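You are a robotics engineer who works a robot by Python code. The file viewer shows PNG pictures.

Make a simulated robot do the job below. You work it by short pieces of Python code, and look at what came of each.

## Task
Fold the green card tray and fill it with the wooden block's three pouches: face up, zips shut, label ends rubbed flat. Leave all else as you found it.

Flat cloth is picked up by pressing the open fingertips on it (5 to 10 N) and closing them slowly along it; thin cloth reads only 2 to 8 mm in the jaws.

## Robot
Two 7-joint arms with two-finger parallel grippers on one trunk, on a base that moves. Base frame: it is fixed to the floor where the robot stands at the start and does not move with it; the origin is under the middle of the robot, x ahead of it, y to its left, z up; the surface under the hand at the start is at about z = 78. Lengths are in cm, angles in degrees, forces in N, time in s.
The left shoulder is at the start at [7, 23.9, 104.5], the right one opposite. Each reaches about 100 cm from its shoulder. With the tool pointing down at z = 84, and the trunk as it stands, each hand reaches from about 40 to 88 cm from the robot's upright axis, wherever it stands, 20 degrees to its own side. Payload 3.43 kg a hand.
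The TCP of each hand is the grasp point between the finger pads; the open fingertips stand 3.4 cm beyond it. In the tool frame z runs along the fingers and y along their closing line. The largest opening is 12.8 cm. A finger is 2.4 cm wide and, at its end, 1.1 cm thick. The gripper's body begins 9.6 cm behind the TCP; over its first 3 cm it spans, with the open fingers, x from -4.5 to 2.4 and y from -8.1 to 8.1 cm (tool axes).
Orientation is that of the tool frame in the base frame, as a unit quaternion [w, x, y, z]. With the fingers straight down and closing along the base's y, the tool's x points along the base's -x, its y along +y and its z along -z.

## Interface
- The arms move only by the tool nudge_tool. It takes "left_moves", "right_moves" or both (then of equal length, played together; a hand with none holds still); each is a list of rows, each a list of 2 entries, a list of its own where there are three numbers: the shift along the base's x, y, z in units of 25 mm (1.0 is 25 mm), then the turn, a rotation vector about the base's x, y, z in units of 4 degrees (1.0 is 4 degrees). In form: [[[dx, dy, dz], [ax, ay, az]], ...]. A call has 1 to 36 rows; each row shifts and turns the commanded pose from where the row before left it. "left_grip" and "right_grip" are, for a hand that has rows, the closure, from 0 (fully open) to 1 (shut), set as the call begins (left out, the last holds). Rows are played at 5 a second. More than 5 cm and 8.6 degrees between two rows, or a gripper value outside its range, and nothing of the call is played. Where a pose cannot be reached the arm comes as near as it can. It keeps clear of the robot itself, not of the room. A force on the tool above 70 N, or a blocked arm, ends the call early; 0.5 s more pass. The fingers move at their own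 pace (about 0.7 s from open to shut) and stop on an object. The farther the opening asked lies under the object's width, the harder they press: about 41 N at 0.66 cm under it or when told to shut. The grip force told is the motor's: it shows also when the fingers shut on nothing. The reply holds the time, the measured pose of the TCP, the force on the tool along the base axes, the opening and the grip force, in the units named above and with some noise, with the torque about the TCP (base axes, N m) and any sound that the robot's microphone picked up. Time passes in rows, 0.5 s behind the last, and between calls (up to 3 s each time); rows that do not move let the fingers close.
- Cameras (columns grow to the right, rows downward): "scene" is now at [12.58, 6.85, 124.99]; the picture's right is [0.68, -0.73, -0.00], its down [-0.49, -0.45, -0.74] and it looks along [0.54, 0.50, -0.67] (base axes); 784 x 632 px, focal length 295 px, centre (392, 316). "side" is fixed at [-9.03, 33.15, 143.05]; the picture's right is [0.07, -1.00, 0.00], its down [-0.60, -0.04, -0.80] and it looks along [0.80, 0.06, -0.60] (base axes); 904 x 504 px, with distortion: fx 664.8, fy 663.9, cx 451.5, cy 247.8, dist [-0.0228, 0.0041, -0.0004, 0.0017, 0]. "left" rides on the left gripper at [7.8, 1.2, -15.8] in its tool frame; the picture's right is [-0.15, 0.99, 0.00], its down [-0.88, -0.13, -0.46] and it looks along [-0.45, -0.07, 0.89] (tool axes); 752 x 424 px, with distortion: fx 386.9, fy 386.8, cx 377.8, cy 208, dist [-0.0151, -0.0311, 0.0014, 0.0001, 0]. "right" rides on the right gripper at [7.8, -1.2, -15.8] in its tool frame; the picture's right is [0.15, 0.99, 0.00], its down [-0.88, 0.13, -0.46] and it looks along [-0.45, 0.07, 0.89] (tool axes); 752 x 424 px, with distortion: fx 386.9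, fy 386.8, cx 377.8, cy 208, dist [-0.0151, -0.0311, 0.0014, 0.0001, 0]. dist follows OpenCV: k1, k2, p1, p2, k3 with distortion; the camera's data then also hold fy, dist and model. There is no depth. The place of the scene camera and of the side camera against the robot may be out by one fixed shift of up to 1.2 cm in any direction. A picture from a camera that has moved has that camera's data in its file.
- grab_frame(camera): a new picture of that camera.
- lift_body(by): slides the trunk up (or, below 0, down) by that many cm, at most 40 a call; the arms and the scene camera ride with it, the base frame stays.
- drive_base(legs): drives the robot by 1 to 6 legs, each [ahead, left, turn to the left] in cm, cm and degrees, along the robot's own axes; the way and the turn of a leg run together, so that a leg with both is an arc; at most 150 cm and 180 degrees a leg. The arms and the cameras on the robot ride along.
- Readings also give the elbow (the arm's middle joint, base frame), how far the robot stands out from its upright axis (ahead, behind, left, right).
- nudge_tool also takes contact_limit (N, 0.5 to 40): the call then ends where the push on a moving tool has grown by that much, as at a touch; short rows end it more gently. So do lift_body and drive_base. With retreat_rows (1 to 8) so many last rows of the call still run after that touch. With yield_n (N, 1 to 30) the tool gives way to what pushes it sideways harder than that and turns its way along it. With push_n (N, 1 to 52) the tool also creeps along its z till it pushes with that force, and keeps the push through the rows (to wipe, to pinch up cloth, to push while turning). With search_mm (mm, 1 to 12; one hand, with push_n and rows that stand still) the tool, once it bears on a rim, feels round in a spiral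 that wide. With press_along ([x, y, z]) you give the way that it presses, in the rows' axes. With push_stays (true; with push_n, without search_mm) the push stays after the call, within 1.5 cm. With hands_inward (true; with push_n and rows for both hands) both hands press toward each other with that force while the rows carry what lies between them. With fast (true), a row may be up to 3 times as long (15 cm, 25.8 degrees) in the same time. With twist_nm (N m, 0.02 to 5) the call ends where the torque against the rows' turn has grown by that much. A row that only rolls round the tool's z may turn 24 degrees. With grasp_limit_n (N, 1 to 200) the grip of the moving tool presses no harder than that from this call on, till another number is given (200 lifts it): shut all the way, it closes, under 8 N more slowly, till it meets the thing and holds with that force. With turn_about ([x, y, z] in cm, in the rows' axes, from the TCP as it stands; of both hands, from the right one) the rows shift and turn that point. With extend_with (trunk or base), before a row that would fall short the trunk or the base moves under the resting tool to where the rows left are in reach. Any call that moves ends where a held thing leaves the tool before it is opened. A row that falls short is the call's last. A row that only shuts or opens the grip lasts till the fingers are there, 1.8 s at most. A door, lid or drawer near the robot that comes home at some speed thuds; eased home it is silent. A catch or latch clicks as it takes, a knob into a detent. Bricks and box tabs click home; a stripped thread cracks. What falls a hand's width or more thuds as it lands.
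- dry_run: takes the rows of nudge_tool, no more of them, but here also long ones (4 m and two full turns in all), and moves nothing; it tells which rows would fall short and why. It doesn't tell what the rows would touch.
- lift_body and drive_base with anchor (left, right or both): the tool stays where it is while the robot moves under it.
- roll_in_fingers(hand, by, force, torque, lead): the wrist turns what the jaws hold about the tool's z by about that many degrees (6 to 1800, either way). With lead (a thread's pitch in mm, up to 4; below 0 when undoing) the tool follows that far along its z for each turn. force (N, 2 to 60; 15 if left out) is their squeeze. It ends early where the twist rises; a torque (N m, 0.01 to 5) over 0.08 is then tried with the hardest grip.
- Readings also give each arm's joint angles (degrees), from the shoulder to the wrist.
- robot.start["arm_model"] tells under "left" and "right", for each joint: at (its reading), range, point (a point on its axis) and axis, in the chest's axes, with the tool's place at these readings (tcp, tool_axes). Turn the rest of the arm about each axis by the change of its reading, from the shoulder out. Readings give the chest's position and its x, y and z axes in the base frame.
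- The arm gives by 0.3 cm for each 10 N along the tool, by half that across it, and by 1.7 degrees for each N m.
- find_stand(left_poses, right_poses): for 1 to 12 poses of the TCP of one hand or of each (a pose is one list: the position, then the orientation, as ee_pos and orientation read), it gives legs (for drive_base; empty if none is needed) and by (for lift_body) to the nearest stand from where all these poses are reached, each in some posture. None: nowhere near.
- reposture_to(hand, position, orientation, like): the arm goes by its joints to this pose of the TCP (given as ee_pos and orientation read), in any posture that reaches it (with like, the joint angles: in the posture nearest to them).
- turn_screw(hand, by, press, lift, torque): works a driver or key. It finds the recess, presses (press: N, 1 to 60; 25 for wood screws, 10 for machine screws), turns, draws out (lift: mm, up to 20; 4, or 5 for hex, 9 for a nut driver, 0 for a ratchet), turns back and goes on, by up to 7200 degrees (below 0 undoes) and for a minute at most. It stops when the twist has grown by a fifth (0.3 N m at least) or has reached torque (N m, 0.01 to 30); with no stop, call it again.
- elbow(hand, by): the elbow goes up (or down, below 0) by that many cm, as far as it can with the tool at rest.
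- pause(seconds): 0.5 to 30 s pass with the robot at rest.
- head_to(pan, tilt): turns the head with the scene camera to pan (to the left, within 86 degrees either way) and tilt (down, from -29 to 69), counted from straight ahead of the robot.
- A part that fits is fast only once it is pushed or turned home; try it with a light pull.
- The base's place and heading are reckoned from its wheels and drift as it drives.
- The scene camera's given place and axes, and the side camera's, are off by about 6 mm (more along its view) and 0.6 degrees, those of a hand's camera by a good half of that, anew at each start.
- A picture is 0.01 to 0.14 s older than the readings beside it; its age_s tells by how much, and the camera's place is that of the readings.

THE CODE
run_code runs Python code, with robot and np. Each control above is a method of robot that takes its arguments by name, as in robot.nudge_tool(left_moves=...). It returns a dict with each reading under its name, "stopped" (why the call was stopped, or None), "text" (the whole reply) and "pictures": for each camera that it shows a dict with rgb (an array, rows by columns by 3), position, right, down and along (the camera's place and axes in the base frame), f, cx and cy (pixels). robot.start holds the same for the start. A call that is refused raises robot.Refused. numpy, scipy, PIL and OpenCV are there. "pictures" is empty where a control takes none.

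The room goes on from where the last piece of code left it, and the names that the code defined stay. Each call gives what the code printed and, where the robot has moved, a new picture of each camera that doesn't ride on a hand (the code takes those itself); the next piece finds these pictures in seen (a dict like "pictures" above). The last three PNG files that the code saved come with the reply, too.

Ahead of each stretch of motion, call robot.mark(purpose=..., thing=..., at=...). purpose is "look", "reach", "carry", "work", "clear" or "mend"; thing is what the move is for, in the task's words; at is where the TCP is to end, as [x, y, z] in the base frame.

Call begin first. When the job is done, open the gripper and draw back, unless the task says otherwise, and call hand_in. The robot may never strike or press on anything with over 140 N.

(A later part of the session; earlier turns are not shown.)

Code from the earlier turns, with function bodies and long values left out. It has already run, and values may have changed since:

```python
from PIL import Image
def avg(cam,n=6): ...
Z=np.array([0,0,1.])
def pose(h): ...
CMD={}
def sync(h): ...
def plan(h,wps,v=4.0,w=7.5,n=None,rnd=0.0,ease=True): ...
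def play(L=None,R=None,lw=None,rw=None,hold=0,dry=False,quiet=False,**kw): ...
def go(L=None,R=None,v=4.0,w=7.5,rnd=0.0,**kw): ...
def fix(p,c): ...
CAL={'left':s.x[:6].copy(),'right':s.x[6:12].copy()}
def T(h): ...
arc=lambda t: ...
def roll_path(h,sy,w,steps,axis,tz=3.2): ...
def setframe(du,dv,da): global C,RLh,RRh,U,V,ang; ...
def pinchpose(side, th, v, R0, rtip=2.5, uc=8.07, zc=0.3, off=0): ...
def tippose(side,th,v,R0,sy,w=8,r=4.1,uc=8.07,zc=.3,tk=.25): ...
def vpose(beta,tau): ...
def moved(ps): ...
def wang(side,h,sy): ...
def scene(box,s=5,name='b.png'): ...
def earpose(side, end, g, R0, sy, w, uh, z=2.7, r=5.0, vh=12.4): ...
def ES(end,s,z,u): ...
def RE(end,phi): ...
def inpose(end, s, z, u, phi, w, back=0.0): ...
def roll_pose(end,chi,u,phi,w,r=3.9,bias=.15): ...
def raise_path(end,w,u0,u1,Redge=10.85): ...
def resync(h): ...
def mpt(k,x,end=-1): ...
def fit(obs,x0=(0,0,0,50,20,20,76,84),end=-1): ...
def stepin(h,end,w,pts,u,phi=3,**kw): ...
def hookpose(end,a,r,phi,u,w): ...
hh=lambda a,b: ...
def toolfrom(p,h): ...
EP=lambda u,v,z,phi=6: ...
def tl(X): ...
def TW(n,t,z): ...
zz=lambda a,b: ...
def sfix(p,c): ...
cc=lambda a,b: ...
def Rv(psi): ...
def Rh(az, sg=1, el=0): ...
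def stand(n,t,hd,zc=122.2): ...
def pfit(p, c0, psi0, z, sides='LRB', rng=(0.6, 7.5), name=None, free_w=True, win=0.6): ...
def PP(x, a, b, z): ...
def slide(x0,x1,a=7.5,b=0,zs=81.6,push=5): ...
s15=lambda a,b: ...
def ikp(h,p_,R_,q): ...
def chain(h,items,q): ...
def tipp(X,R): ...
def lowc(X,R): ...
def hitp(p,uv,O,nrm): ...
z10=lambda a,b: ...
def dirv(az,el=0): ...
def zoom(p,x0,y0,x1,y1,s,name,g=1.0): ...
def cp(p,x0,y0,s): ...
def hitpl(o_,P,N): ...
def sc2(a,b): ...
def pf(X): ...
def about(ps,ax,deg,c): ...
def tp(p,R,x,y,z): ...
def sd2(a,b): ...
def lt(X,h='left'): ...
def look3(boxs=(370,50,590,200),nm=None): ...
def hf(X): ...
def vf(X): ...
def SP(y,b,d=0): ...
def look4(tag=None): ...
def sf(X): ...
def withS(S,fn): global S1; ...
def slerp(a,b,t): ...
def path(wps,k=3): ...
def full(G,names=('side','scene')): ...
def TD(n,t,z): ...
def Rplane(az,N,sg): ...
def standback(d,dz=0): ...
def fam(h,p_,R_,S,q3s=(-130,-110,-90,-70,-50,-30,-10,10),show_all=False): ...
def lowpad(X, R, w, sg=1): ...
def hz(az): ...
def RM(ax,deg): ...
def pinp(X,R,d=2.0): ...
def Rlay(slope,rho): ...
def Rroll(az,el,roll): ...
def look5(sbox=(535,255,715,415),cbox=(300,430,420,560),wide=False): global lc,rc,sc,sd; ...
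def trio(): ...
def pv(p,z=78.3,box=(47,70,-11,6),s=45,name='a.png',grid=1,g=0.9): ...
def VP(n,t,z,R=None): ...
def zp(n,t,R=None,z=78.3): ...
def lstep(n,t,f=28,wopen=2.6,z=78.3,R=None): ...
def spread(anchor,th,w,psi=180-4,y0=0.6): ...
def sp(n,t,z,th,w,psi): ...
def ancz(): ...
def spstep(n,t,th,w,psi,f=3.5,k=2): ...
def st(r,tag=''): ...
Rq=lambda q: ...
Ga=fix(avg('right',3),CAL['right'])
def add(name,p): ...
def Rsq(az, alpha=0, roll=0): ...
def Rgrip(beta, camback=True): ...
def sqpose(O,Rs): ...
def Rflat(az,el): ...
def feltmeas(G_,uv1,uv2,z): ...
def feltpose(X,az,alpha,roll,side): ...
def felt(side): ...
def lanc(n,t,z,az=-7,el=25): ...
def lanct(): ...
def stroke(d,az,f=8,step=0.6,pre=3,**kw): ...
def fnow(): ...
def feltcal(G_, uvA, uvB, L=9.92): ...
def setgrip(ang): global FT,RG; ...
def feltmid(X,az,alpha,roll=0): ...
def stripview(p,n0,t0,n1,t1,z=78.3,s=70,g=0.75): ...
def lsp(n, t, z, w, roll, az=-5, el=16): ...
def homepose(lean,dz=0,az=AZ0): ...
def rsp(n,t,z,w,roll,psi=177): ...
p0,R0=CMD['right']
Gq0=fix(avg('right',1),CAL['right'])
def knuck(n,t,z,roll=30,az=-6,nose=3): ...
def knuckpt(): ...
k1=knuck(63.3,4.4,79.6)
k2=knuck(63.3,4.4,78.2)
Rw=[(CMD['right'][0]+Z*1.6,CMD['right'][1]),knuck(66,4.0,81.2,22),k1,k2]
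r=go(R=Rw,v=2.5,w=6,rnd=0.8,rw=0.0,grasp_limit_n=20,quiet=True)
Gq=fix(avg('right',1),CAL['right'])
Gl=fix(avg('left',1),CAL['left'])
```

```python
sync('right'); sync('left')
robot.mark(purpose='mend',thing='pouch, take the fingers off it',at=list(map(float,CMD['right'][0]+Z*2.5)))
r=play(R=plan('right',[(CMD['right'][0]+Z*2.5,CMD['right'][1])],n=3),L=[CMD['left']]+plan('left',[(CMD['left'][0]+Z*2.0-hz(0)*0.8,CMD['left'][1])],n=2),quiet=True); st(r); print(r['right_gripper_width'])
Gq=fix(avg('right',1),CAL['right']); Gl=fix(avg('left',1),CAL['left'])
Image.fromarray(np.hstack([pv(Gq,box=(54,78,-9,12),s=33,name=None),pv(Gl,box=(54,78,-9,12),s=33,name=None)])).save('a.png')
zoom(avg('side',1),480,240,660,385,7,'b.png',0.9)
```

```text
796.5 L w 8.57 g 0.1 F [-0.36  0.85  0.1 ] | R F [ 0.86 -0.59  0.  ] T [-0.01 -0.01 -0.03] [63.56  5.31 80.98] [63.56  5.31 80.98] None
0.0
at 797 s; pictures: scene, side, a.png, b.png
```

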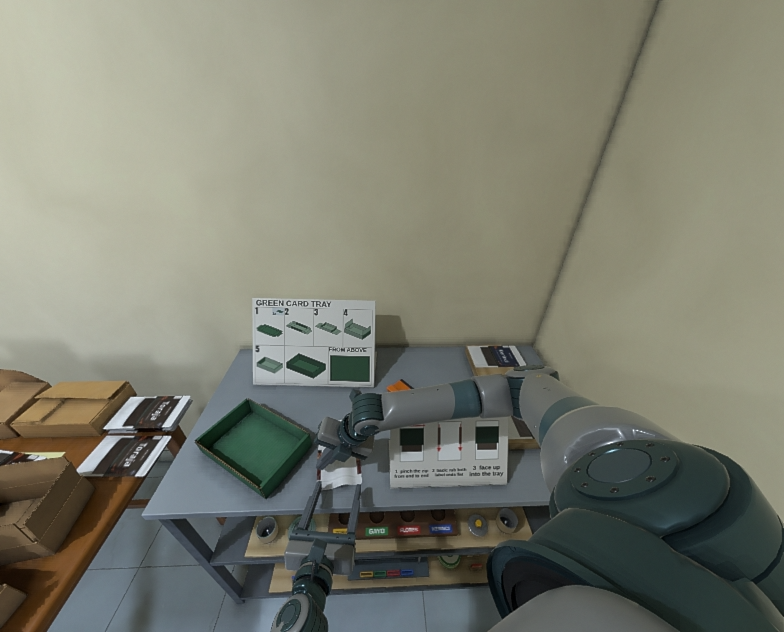

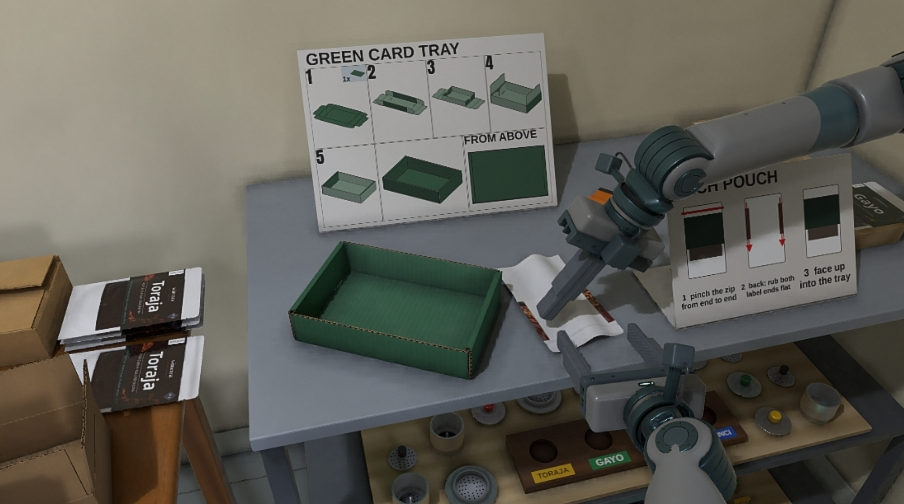

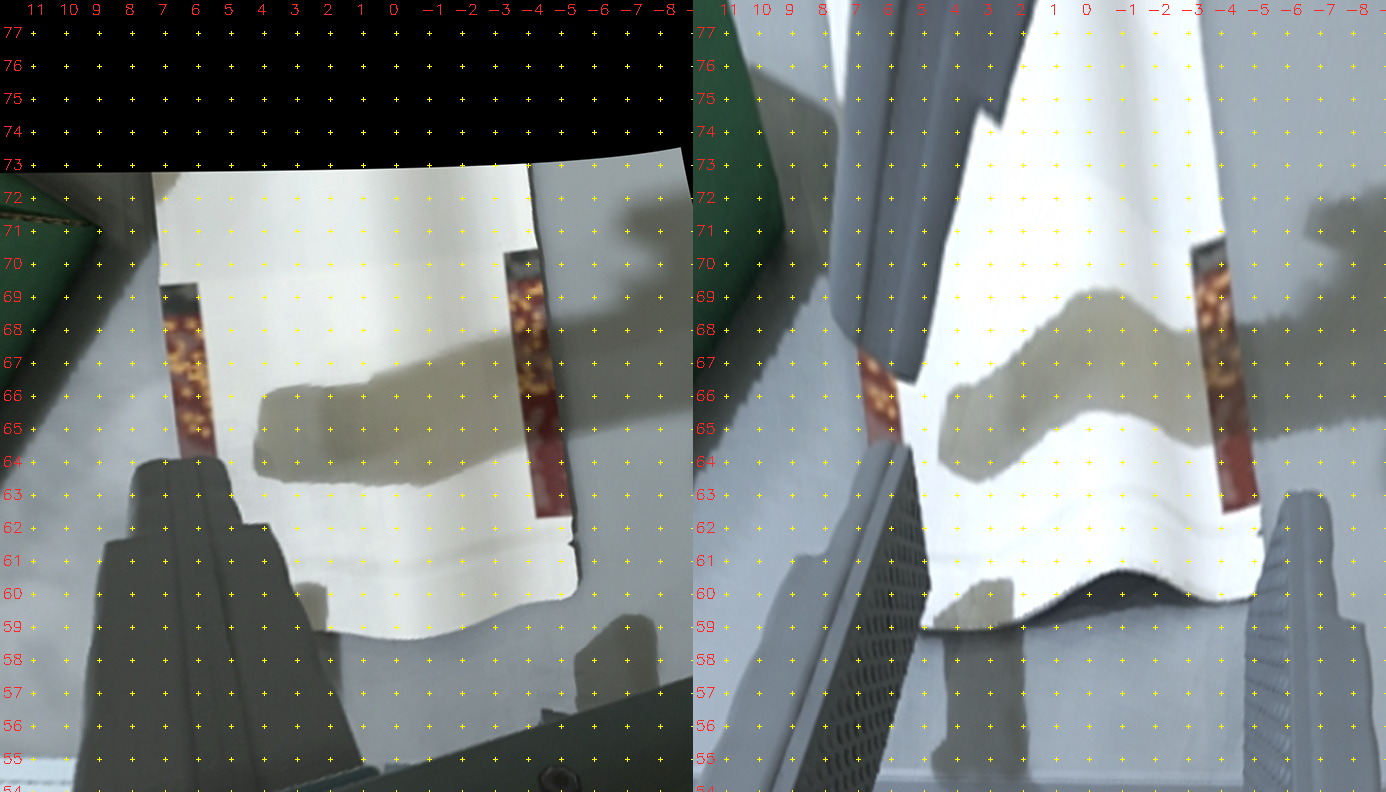

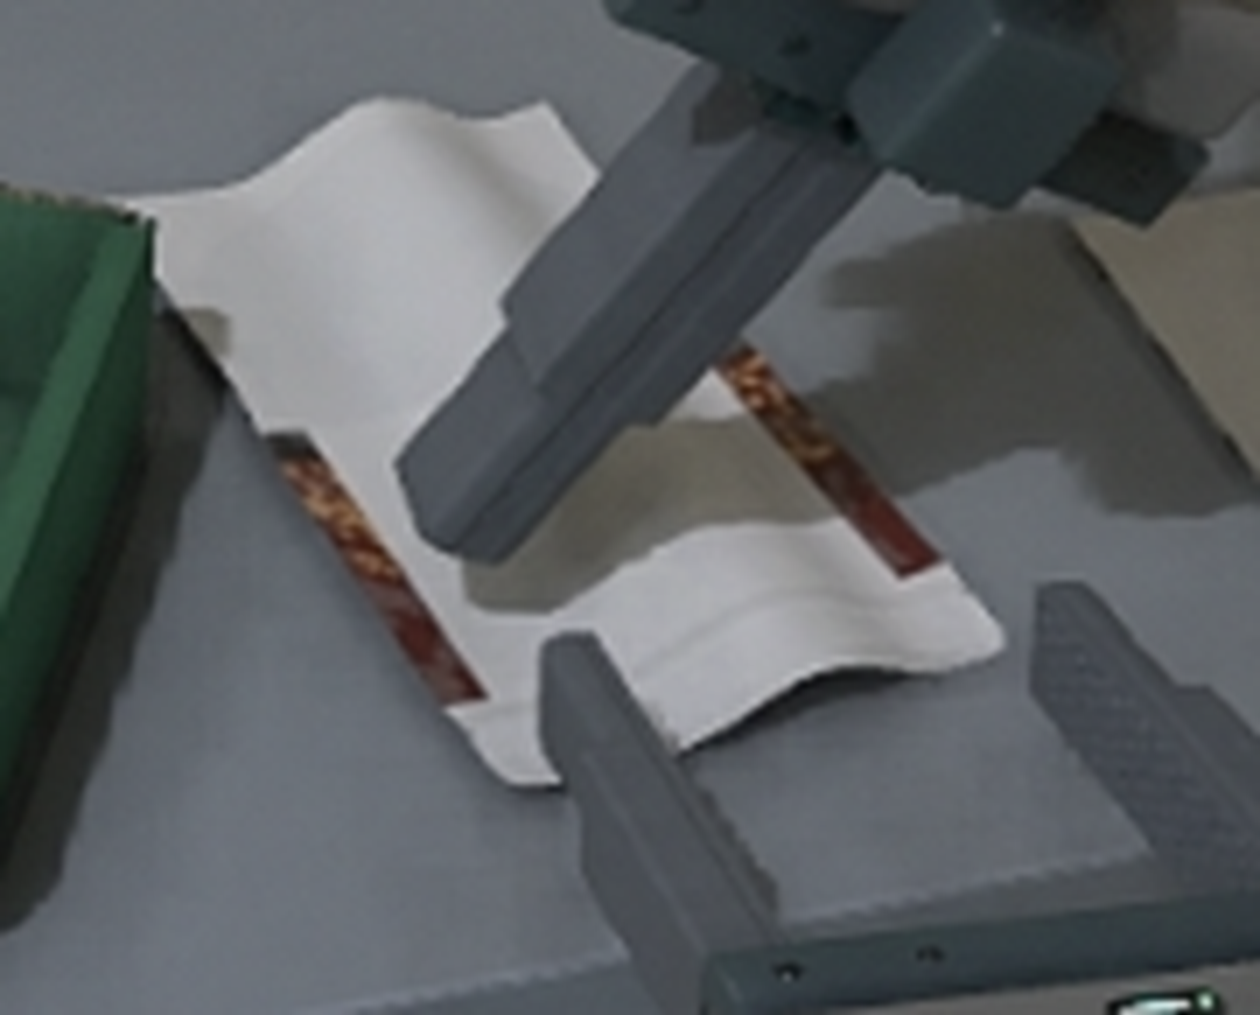

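```python
Gq=fix(avg('right',6),CAL['right']); Gl=fix(avg('left',6),CAL['left'])
ims=[stripview(Ga,59.5,4.5,67.7,3.5),stripview(Gq,61.2,5.7,69.4,6.6),stripview(Ga,58.3,-5.5,66.3,-6.6),stripview(Gq,62.3,-4.8,70.4,-3.8),stripview(Gl,62.5,-4.6,70.7,-3.6)]
Image.fromarray(np.hstack(ims)).resize((1365,983),Image.LANCZOS).save('a.png')
```

```text
at 797 s; pictures: a.png
```

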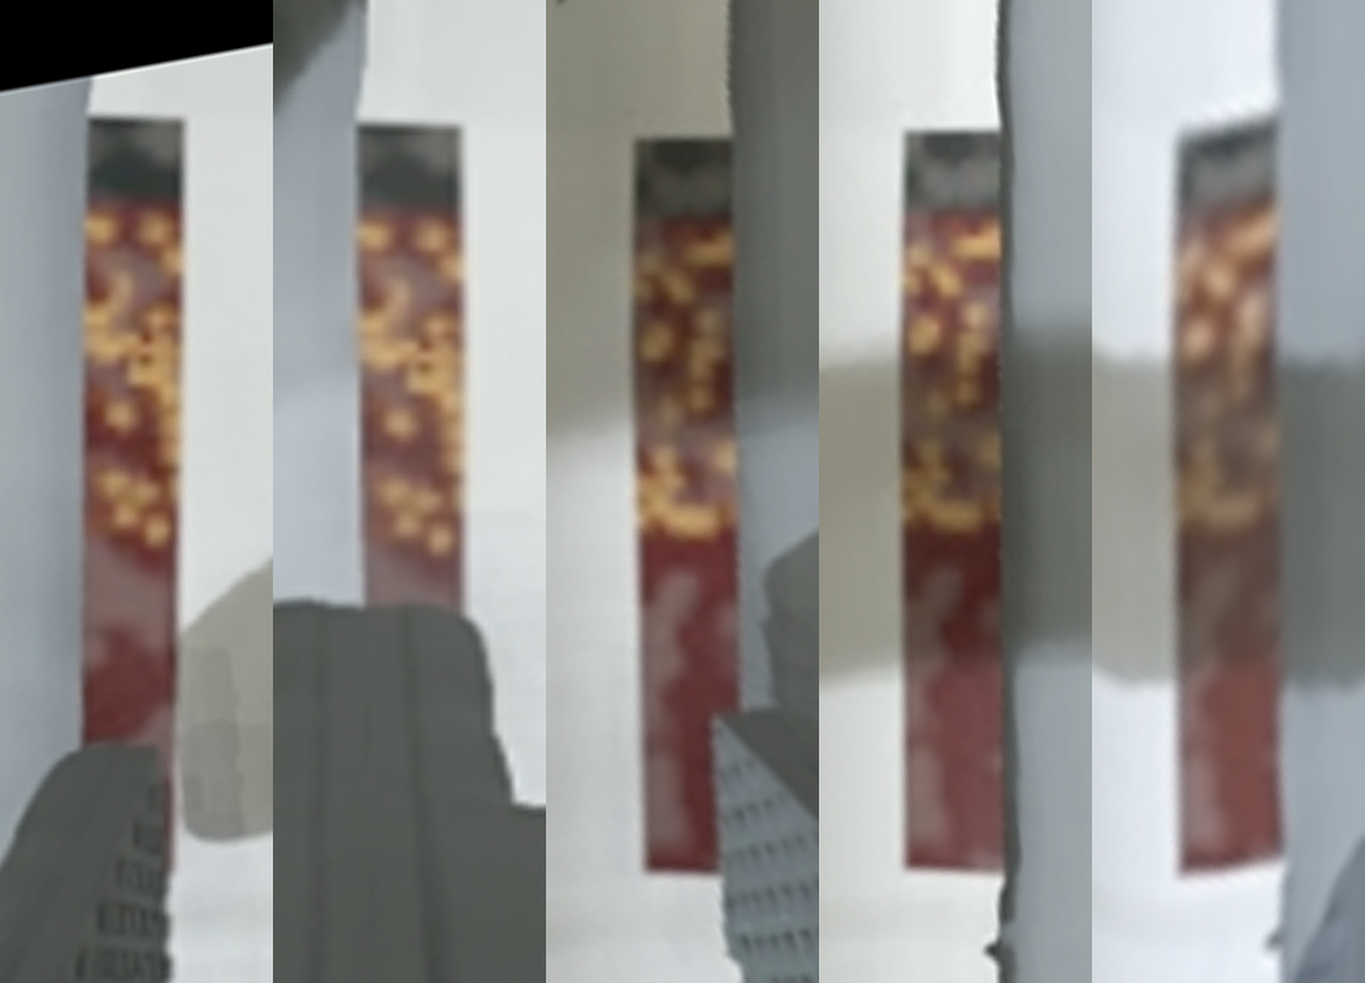

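```python
a1=lanc(60.4,0.75,79.6,6.5,16); a2=lanc(60.4,0.75,78.4,6.5,16); a3=lanc(58.8,-0.4,78.3,-5,16)
robot.mark(purpose='mend',thing='pouch, turn it straight again',at=list(map(float,a3[0])))
r=go(L=[a1,a2],v=1.3,w=4,rnd=0.4,quiet=True); st(r); print(lanct())
r=play(L=[CMD['left']]+plan('left',[a3],n=5),push_n=4,press_along=[0,0,-1],quiet=True); st(r); print(lanct())
Gq=fix(avg('right',1),CAL['right']); Gl=fix(avg('left',1),CAL['left'])
Image.fromarray(np.hstack([pv(Gq,box=(54,74,-9,9),s=38,name=None),pv(Gl,box=(54,74,-9,9),s=38,name=None)])).save('a.png')
```

```text
798.3 L w 8.57 g 0.0 F [ 0.14 -0.88  1.7 ] | R F [ 0.31  0.32 -0.1 ] T [-0.01 -0.01  0.02] [63.53  5.31 81.01] [63.53  5.31 81.01] None
(array([59.85,  5.13, 78.02]), array([60.78, -3.39, 78.04]))
 800.1 L w 8.58 g 0.2 F [-0.33  0.95  3.  ] | R F [0.63 0.64 0.2 ] T [ 0.01  0.02 -0.02] [63.54  5.32 80.99] [63.54  5.32 80.99] None
(array([59.12,  4.02, 78.17]), array([58.4 , -4.53, 78.17]))
at 801 s; pictures: scene, side, a.png
```

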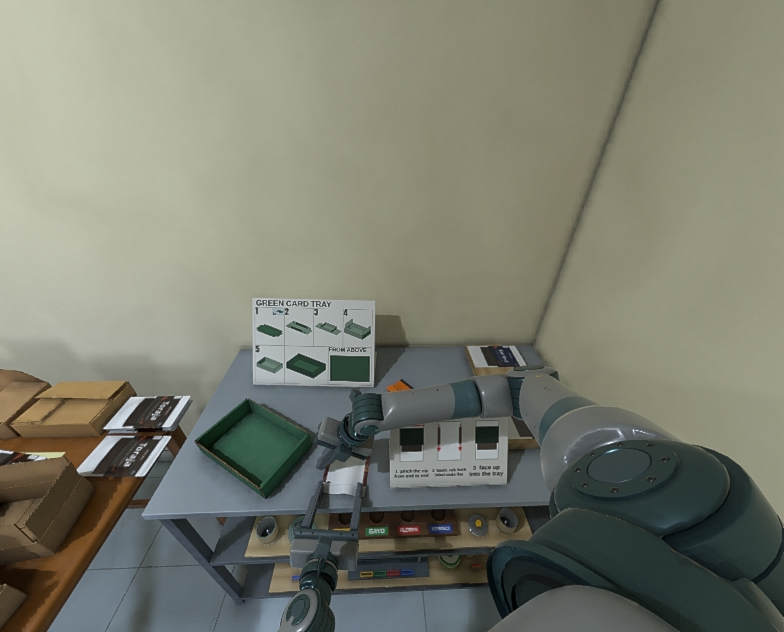

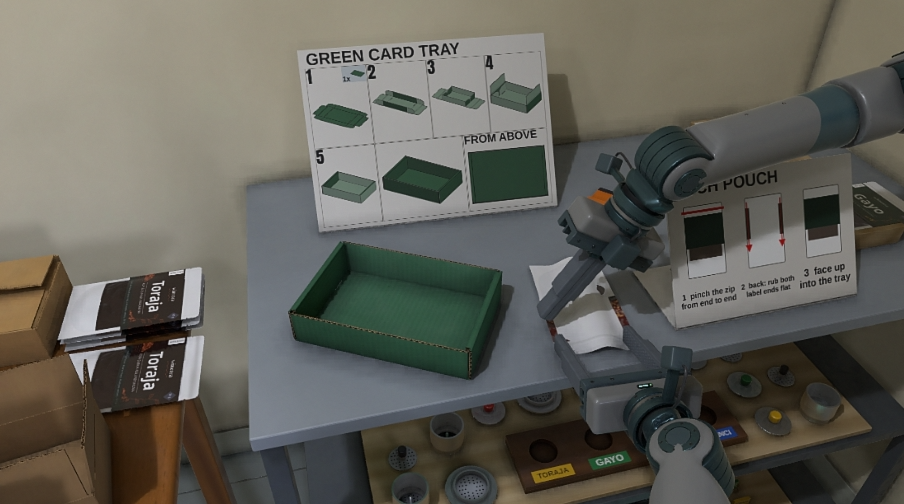

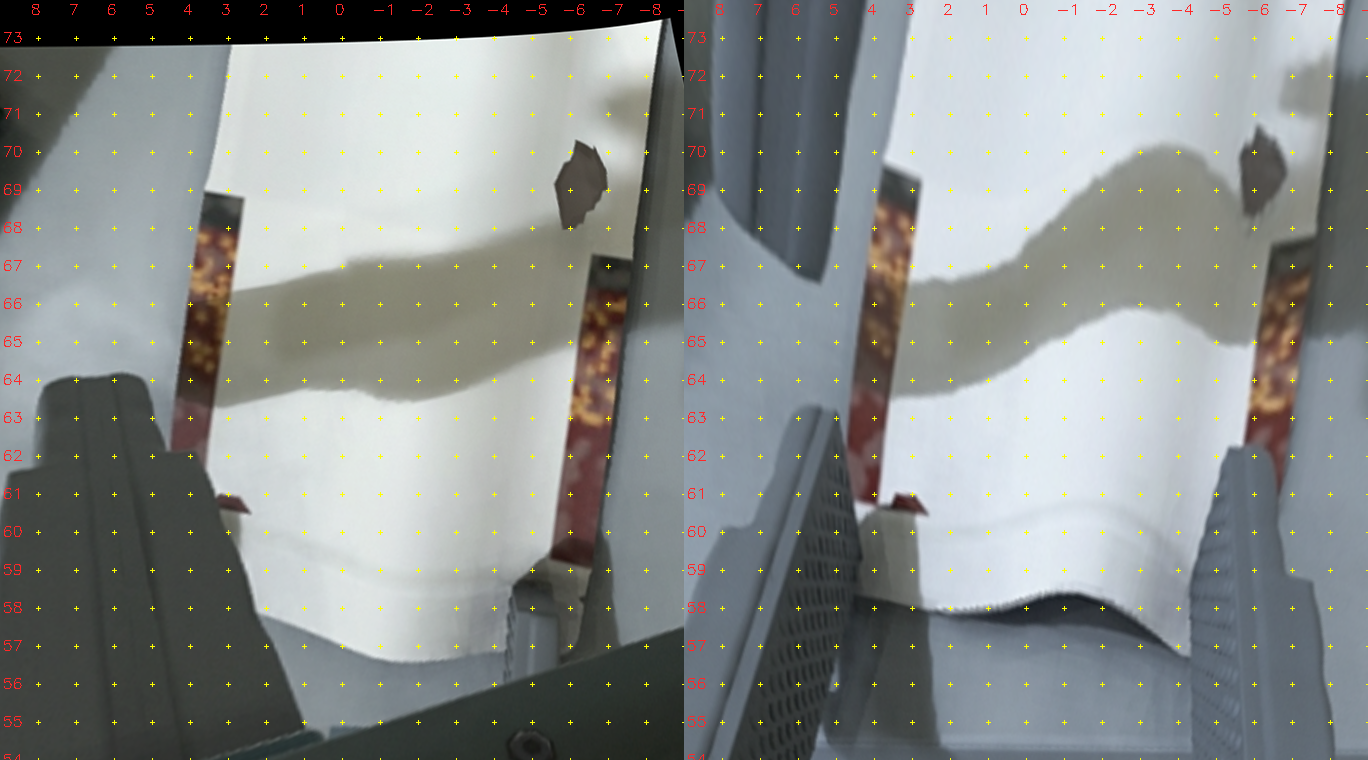

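```python
k1=knuck(61.6,4.15,79.2,28,-7.5); k2=knuck(61.4,4.15,78.25,28,-7.5)
robot.mark(purpose='work',thing='label end, rub it flat',at=list(map(float,knuck(73,2.6,78.2,28,-7.5)[0])))
r=go(R=[k1,k2],v=1.2,rnd=0.3,quiet=True); st(r); print(knuckpt())
r=play(L=[CMD['left']]*2,push_n=14,press_along=[0,0,-1],push_stays=True,quiet=True); st(r)
def kstroke(d,az,f,step=0.6,pre=0):
    p0,R0=CMD['right']; k=int(np.ceil(d/step))
    r=play(R=[(p0,R0)]*pre+[(p0+hz(az)*d*(i+1)/k,R0) for i in range(k)],push_n=f,press_along=[0,0,-1],quiet=True); st(r); print(knuckpt(),lanct()); return r
r=kstroke(3.0,-7.5,6,pre=2)
F=tl(r['right_contact_force']); print('mu',-F[0]/F[2])
Gq=fix(avg('right',1),CAL['right']); Gl=fix(avg('left',1),CAL['left'])
Image.fromarray(np.hstack([pv(Gq,box=(54,74,-9,9),s=38,name=None),pv(Gl,box=(54,74,-9,9),s=38,name=None)])).save('a.png')
```

```text
802.9 L w 8.54 g 0.1 F [-1.2  -0.46  3.8 ] | R F [ 1.28 -1.25 12.7 ] T [ 0.01 -0.07  0.03] [61.35  5.26 78.47] [61.35  5.26 78.47] None
[61.25  4.3  77.94]
 803.8 L w 8.55 g 0.1 F [-1.59  0.61 12.7 ] | R F [-0.89  0.81 12.3 ] T [ 0.08 -0.09  0.01] [61.25  5.32 78.55] [61.25  5.32 78.55] None
 806.0 L w 8.55 g 0.3 F [ 1.12 -0.78 12.4 ] | R F [-5.19  0.2   6.4 ] T [0.08 0.15 0.04] [64.05  4.89 78.64] [64.05  4.89 78.64] None
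[63.95  3.92 78.12] (array([59.39,  3.86, 78.06]), array([58.57, -4.65, 78.06]))
mu 0.8107219360404752
at 807 s; pictures: scene, side, a.png
```

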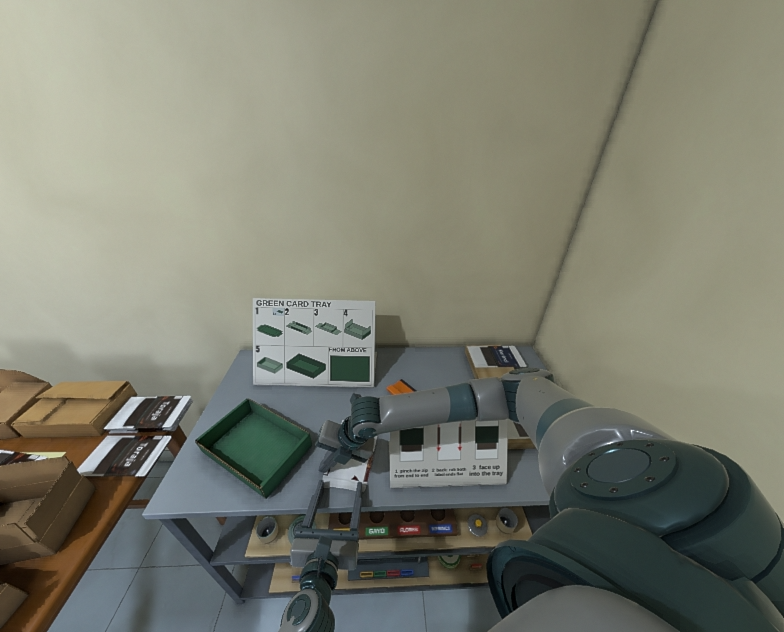

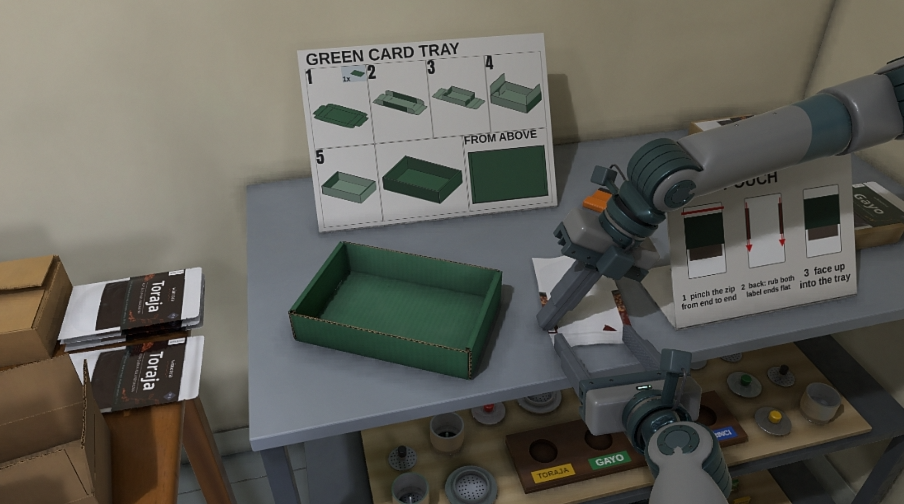

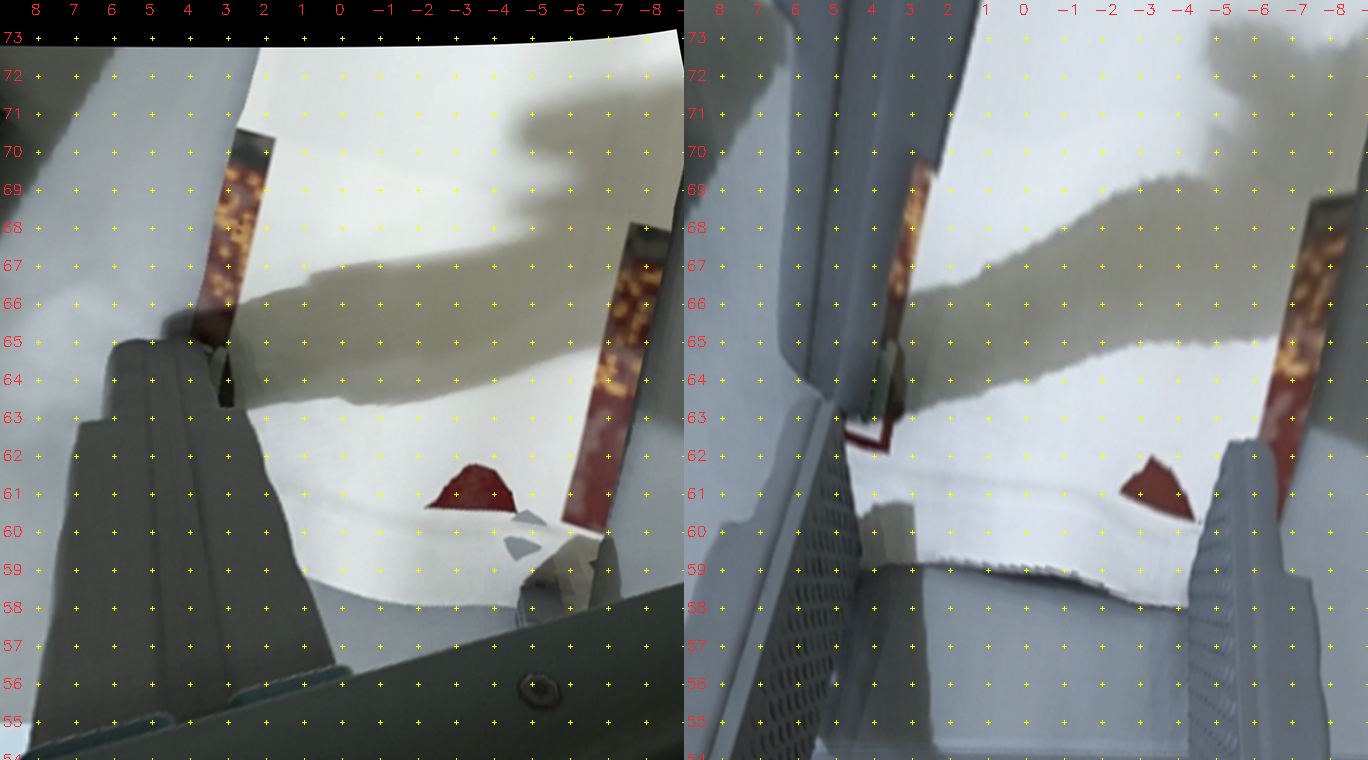

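```python
sync('right'); sync('left'); R171=Rv(171)
hv=VP(62.3,-1.1,81.3,R171)
robot.mark(purpose='reach',thing='label ends',at=list(map(float,hv[0])))
r=play(R=plan('right',[(CMD['right'][0]+Z*2.5,CMD['right'][1])],n=3),quiet=True)
Lp=plan('left',[(CMD['left'][0]+Z*1.2,CMD['left'][1]),lanc(55.5,-0.4,80.5,-5,16)],n=5)
r=play(R=plan('right',[VP(63,1.0,82.5,slerp(CMD['right'],hv,0.6)[1]),hv],n=7,rnd=1),L=Lp,rw=9.2,quiet=True); st(r)
Gq=fix(avg('right',2),CAL['right']); Gl=fix(avg('left',1),CAL['left'])
Image.fromarray(np.hstack([pv(Gq,box=(54,74,-10,8),s=38,name=None),pv(Gl,box=(54,74,-10,8),s=38,name=None)])).save('a.png')
```

```text
810.7 L w 8.58 g 0.0 F [ 0.82  0.58 -0.3 ] | R F [ 0.04 -0.54  0.5 ] T [-0.   -0.01  0.01] [63.32  3.3  80.87] [61.83 -5.76 80.89] None
at 811 s; pictures: scene, side, a.png
```

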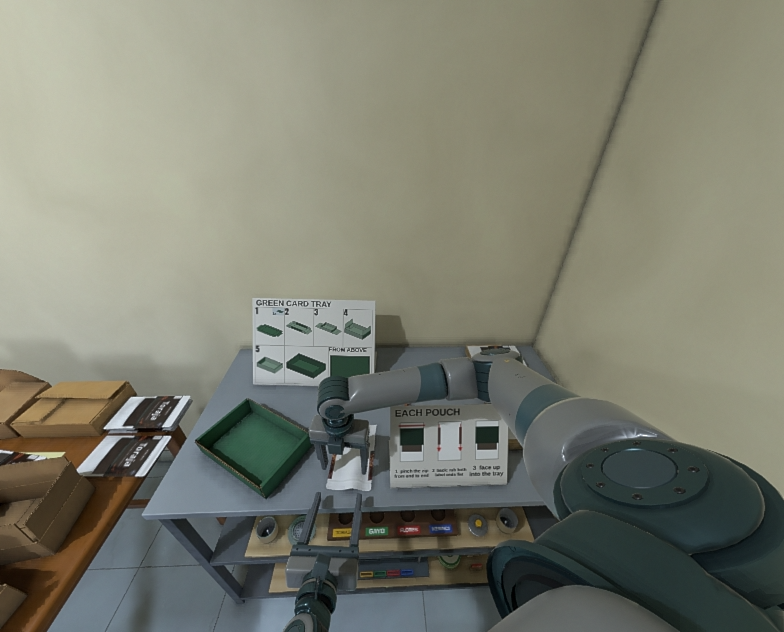

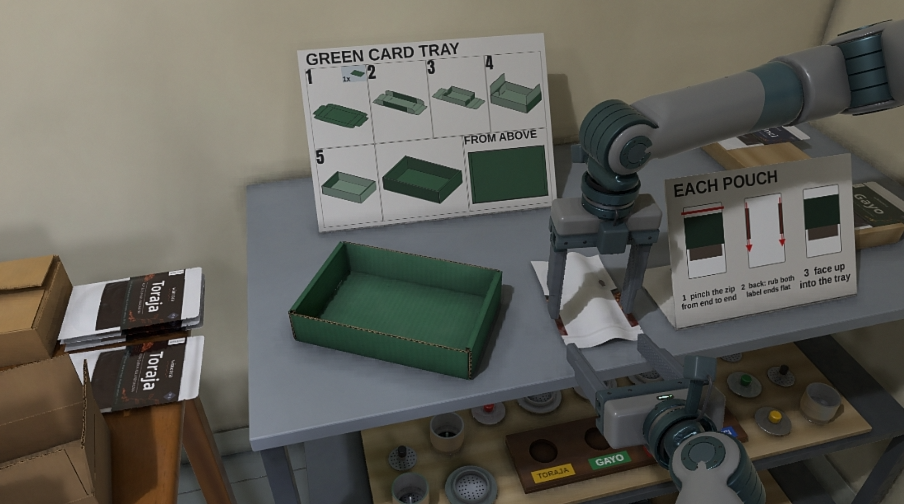

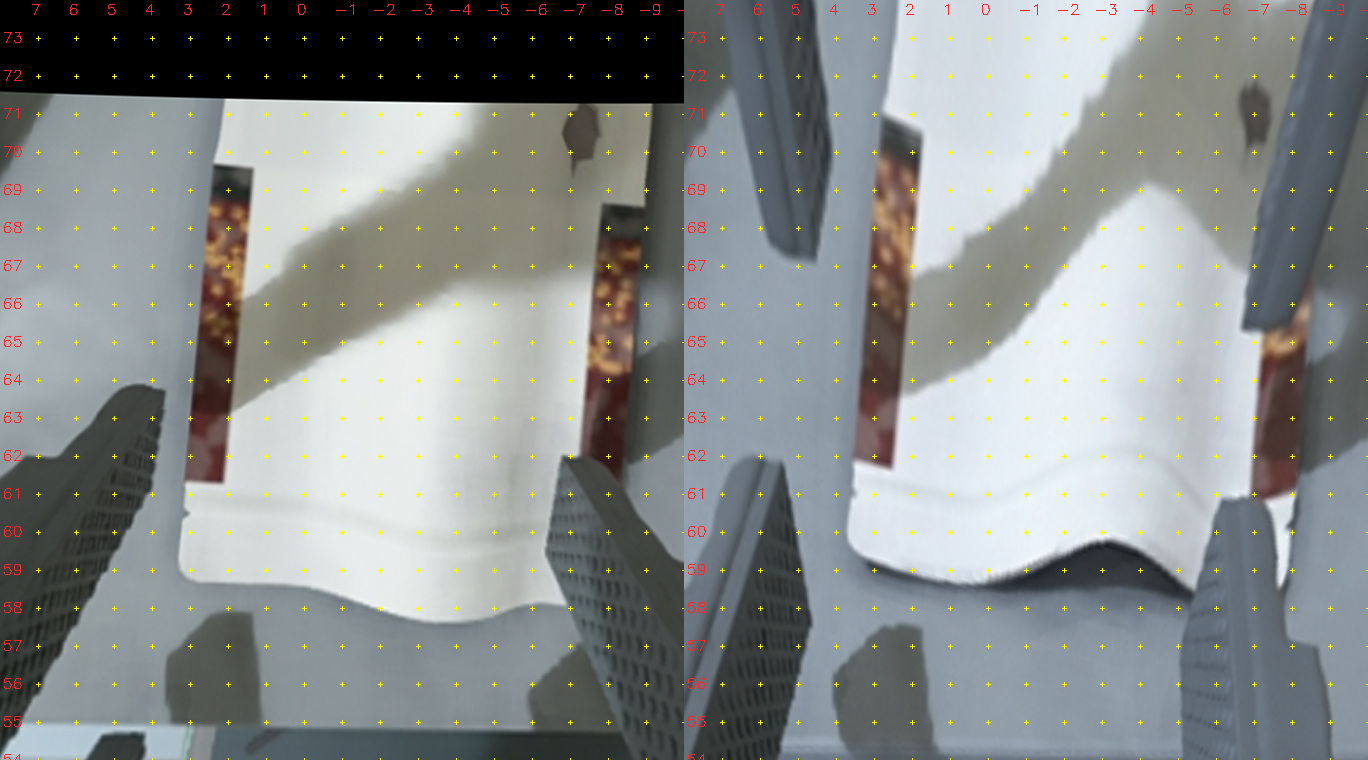

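```python
def stamp(n,t,az=-5,f=24,w=8.9,zl=80.0):
    R_=Rv(180+az); a=VP(n,t,78.45,R_)
    robot.mark(purpose='work',thing='label ends, rub them flat',at=list(map(float,a[0])))
    r=play(R=[VP(n,t,79.6,R_),VP(n,t,78.9,R_),a],rw=w,quiet=True)
    d=hz(az)*0.45
    r=play(R=[a,a,(a[0]+d,R_),(a[0]-d*0.3,R_),a],push_n=f,quiet=True); st(r)
    c=CMD['right']; r=play(R=[(c[0]+Z*0.8,R_),VP(*tl(c[0])[:2],zl,R_)],quiet=True)
r=play(R=plan('right',[VP(61.5,-2.55,80.2,Rv(175))],n=2),rw=8.9,quiet=True)
ims=[]
for s_ in (0.6,2.6):
    stamp(60.9+s_*0.996-0.15,-2.5-s_*0.087)
    Gq=fix(avg('right',1),CAL['right']); ims.append(pv(Gq,box=(56,74,-11,6),s=42,name=None))
Image.fromarray(np.hstack(ims)).save('a.png')
```

```text
814.5 L w 8.58 g 0.0 F [ 0.69  0.83 -0.4 ] | R F [ 1.31 -1.47 23.6 ] T [-0.18 -0.14 -0.04] [62.21  2.06 78.05] [61.38 -6.76 78.07] None
 818.4 L w 8.58 g 0.1 F [-0.11  0.98 -0.5 ] | R F [ 1.36 -0.33 25.4 ] T [-0.26  0.08  0.05] [63.73  1.59 78.09] [62.98 -7.25 78.13] None
at 820 s; pictures: scene, side, a.png
```

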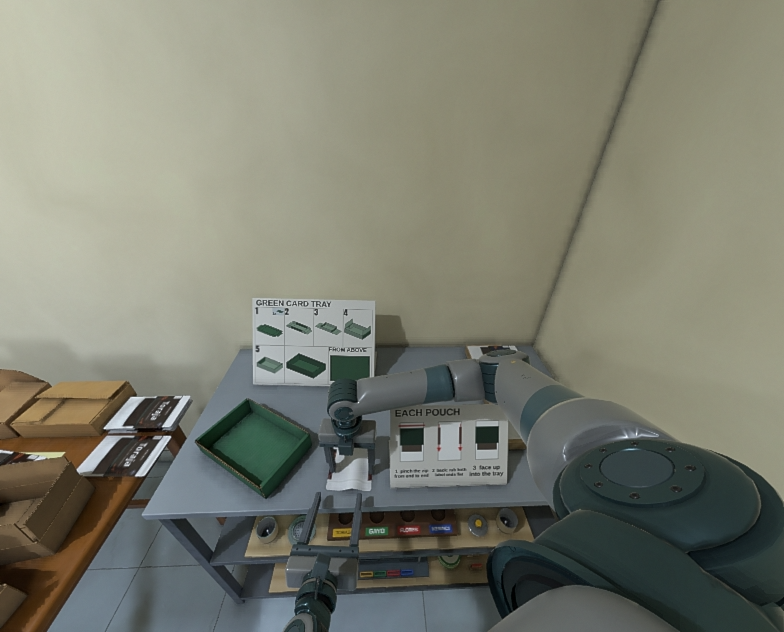

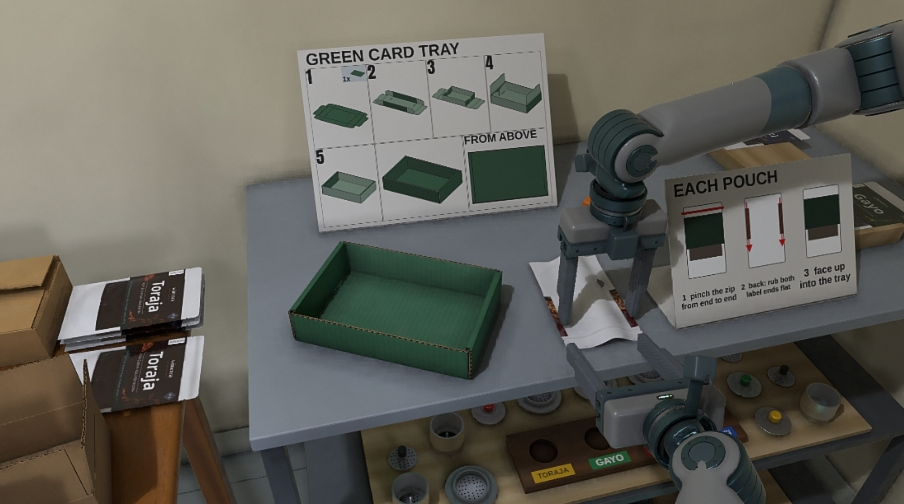

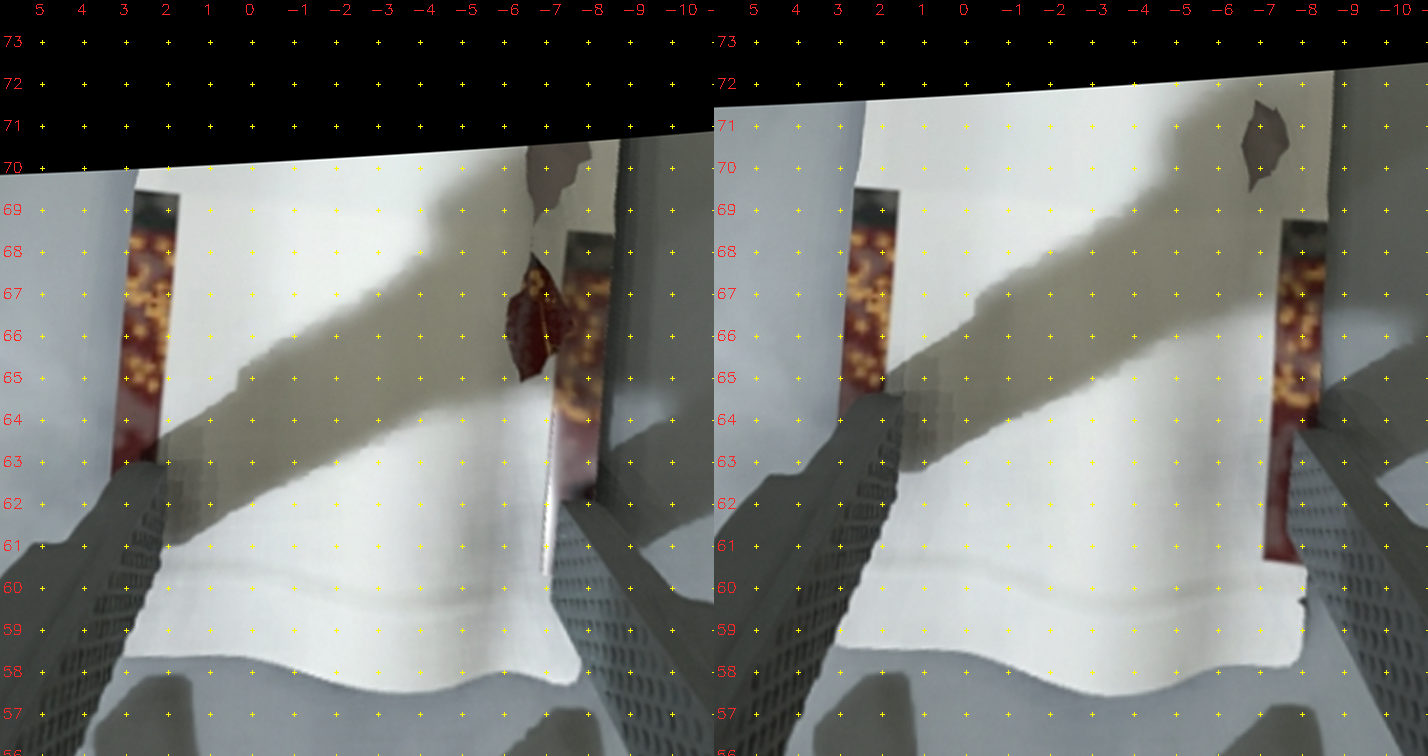

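```python
for s_ in (4.6,6.6,8.4):
    stamp(61.0+s_,-2.3-s_*0.06,az=-4,w=9.1)
Gq=fix(avg('right',2),CAL['right']); Gl=fix(avg('left',2),CAL['left'])
pv(Gq,box=(56,76,-11,6),s=45,grid=0)
zoom(Gl,290,60,540,260,5,'b.png',0.9)
```

```text
822.5 L w 8.58 g 0.1 F [0.85 0.04 0.2 ] | R F [ 0.54  0.04 23.6 ] T [-0.18  0.15  0.04] [65.83  1.91 78.22] [65.18 -7.16 78.2 ] None
 826.2 L w 8.58 g 0.0 F [ 0.13  0.06 -0.1 ] | R F [-1.27  0.3  25.1 ] T [-0.11  0.08 -0.04] [67.89  2.04 78.22] [67.23 -7.04 78.24] None
 830.0 L w 8.58 g 0.0 F [ 0.   -0.32  0.  ] | R F [-0.45  0.25 22.  ] T [-0.29 -0.08  0.08] [70.01  1.64 78.15] [69.43 -7.43 78.13] None
at 832 s; pictures: scene, side, a.png, b.png
```

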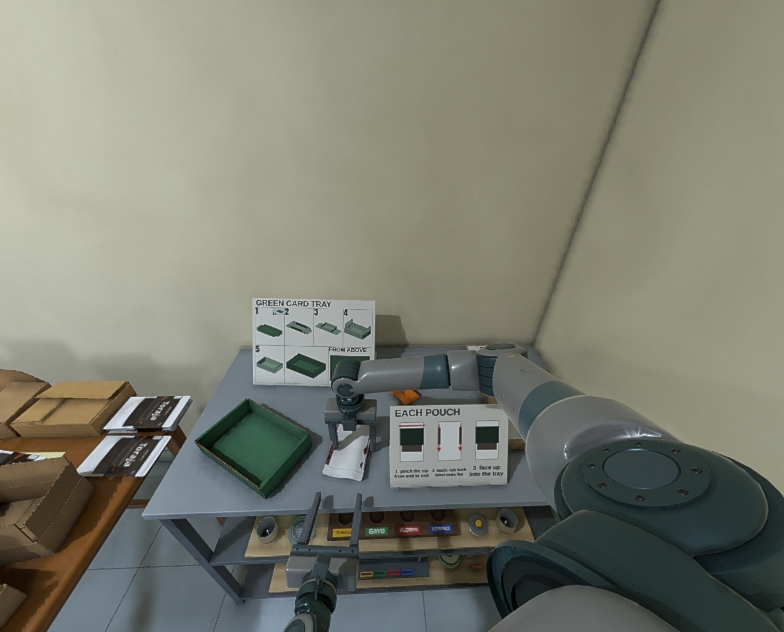

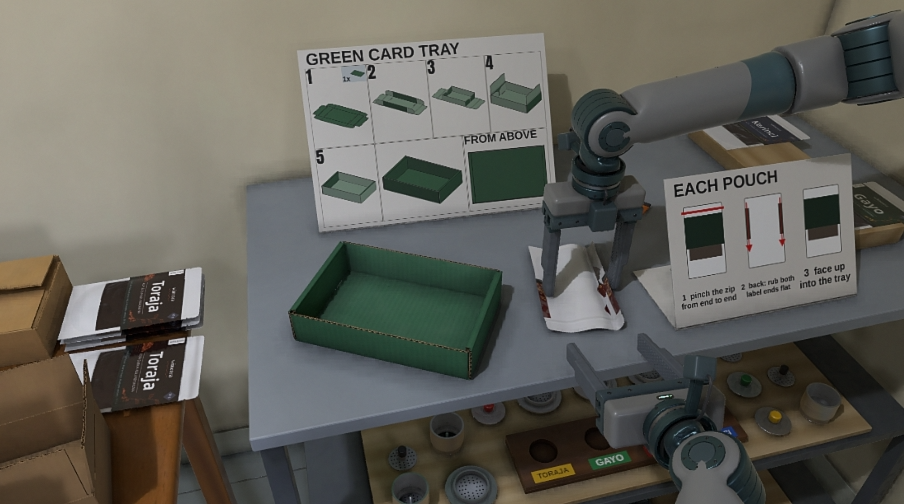

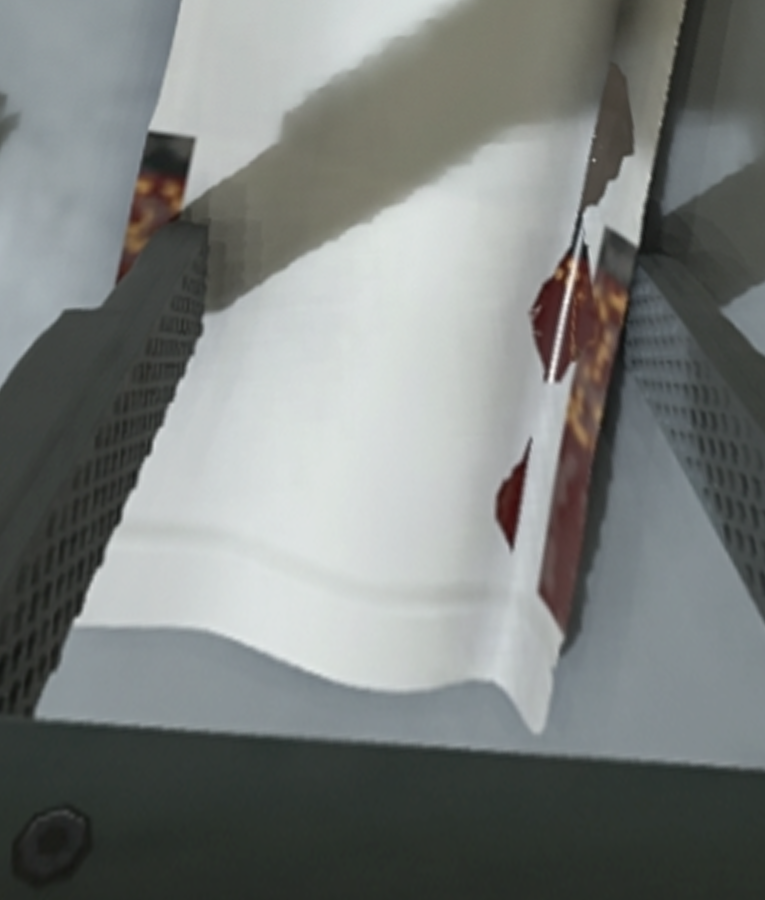

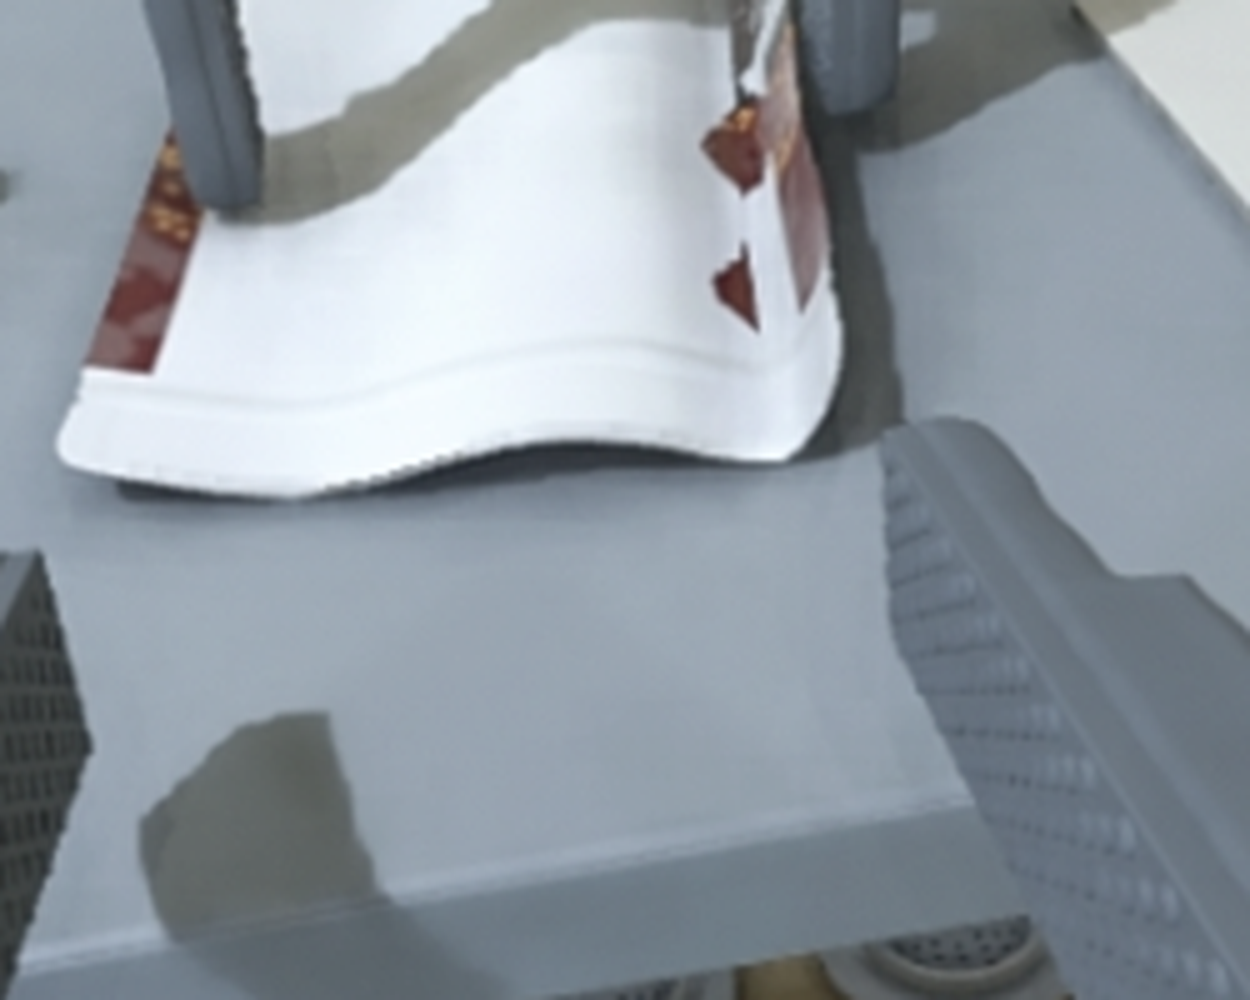

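```python
r=play(R=plan('right',[VP(71.6,-1.75,80.6,Rv(172))],n=3),rw=6.9,quiet=True)
r=play(R=[CMD['right']]*2,quiet=True); print(r['right_gripper_width'])
stamp(71.7,-1.75,az=-8,w=6.9)
Gq=fix(avg('right',1),CAL['right']); Gl=fix(avg('left',2),CAL['left'])
pv(Gq,box=(58,80,-11,8),s=40,grid=1)
zoom(Gl,290,40,540,240,5,'b.png',0.9)
```

```text
6.96
 837.4 L w 8.58 g 0.0 F [ 0.42 -0.98  1.1 ] | R F [ 3.44 -2.37 23.8 ] T [ 0.41 -0.19 -0.14] [72.31  1.33 78.13] [71.29 -5.4  78.03] None
at 840 s; pictures: scene, side, a.png, b.png
```

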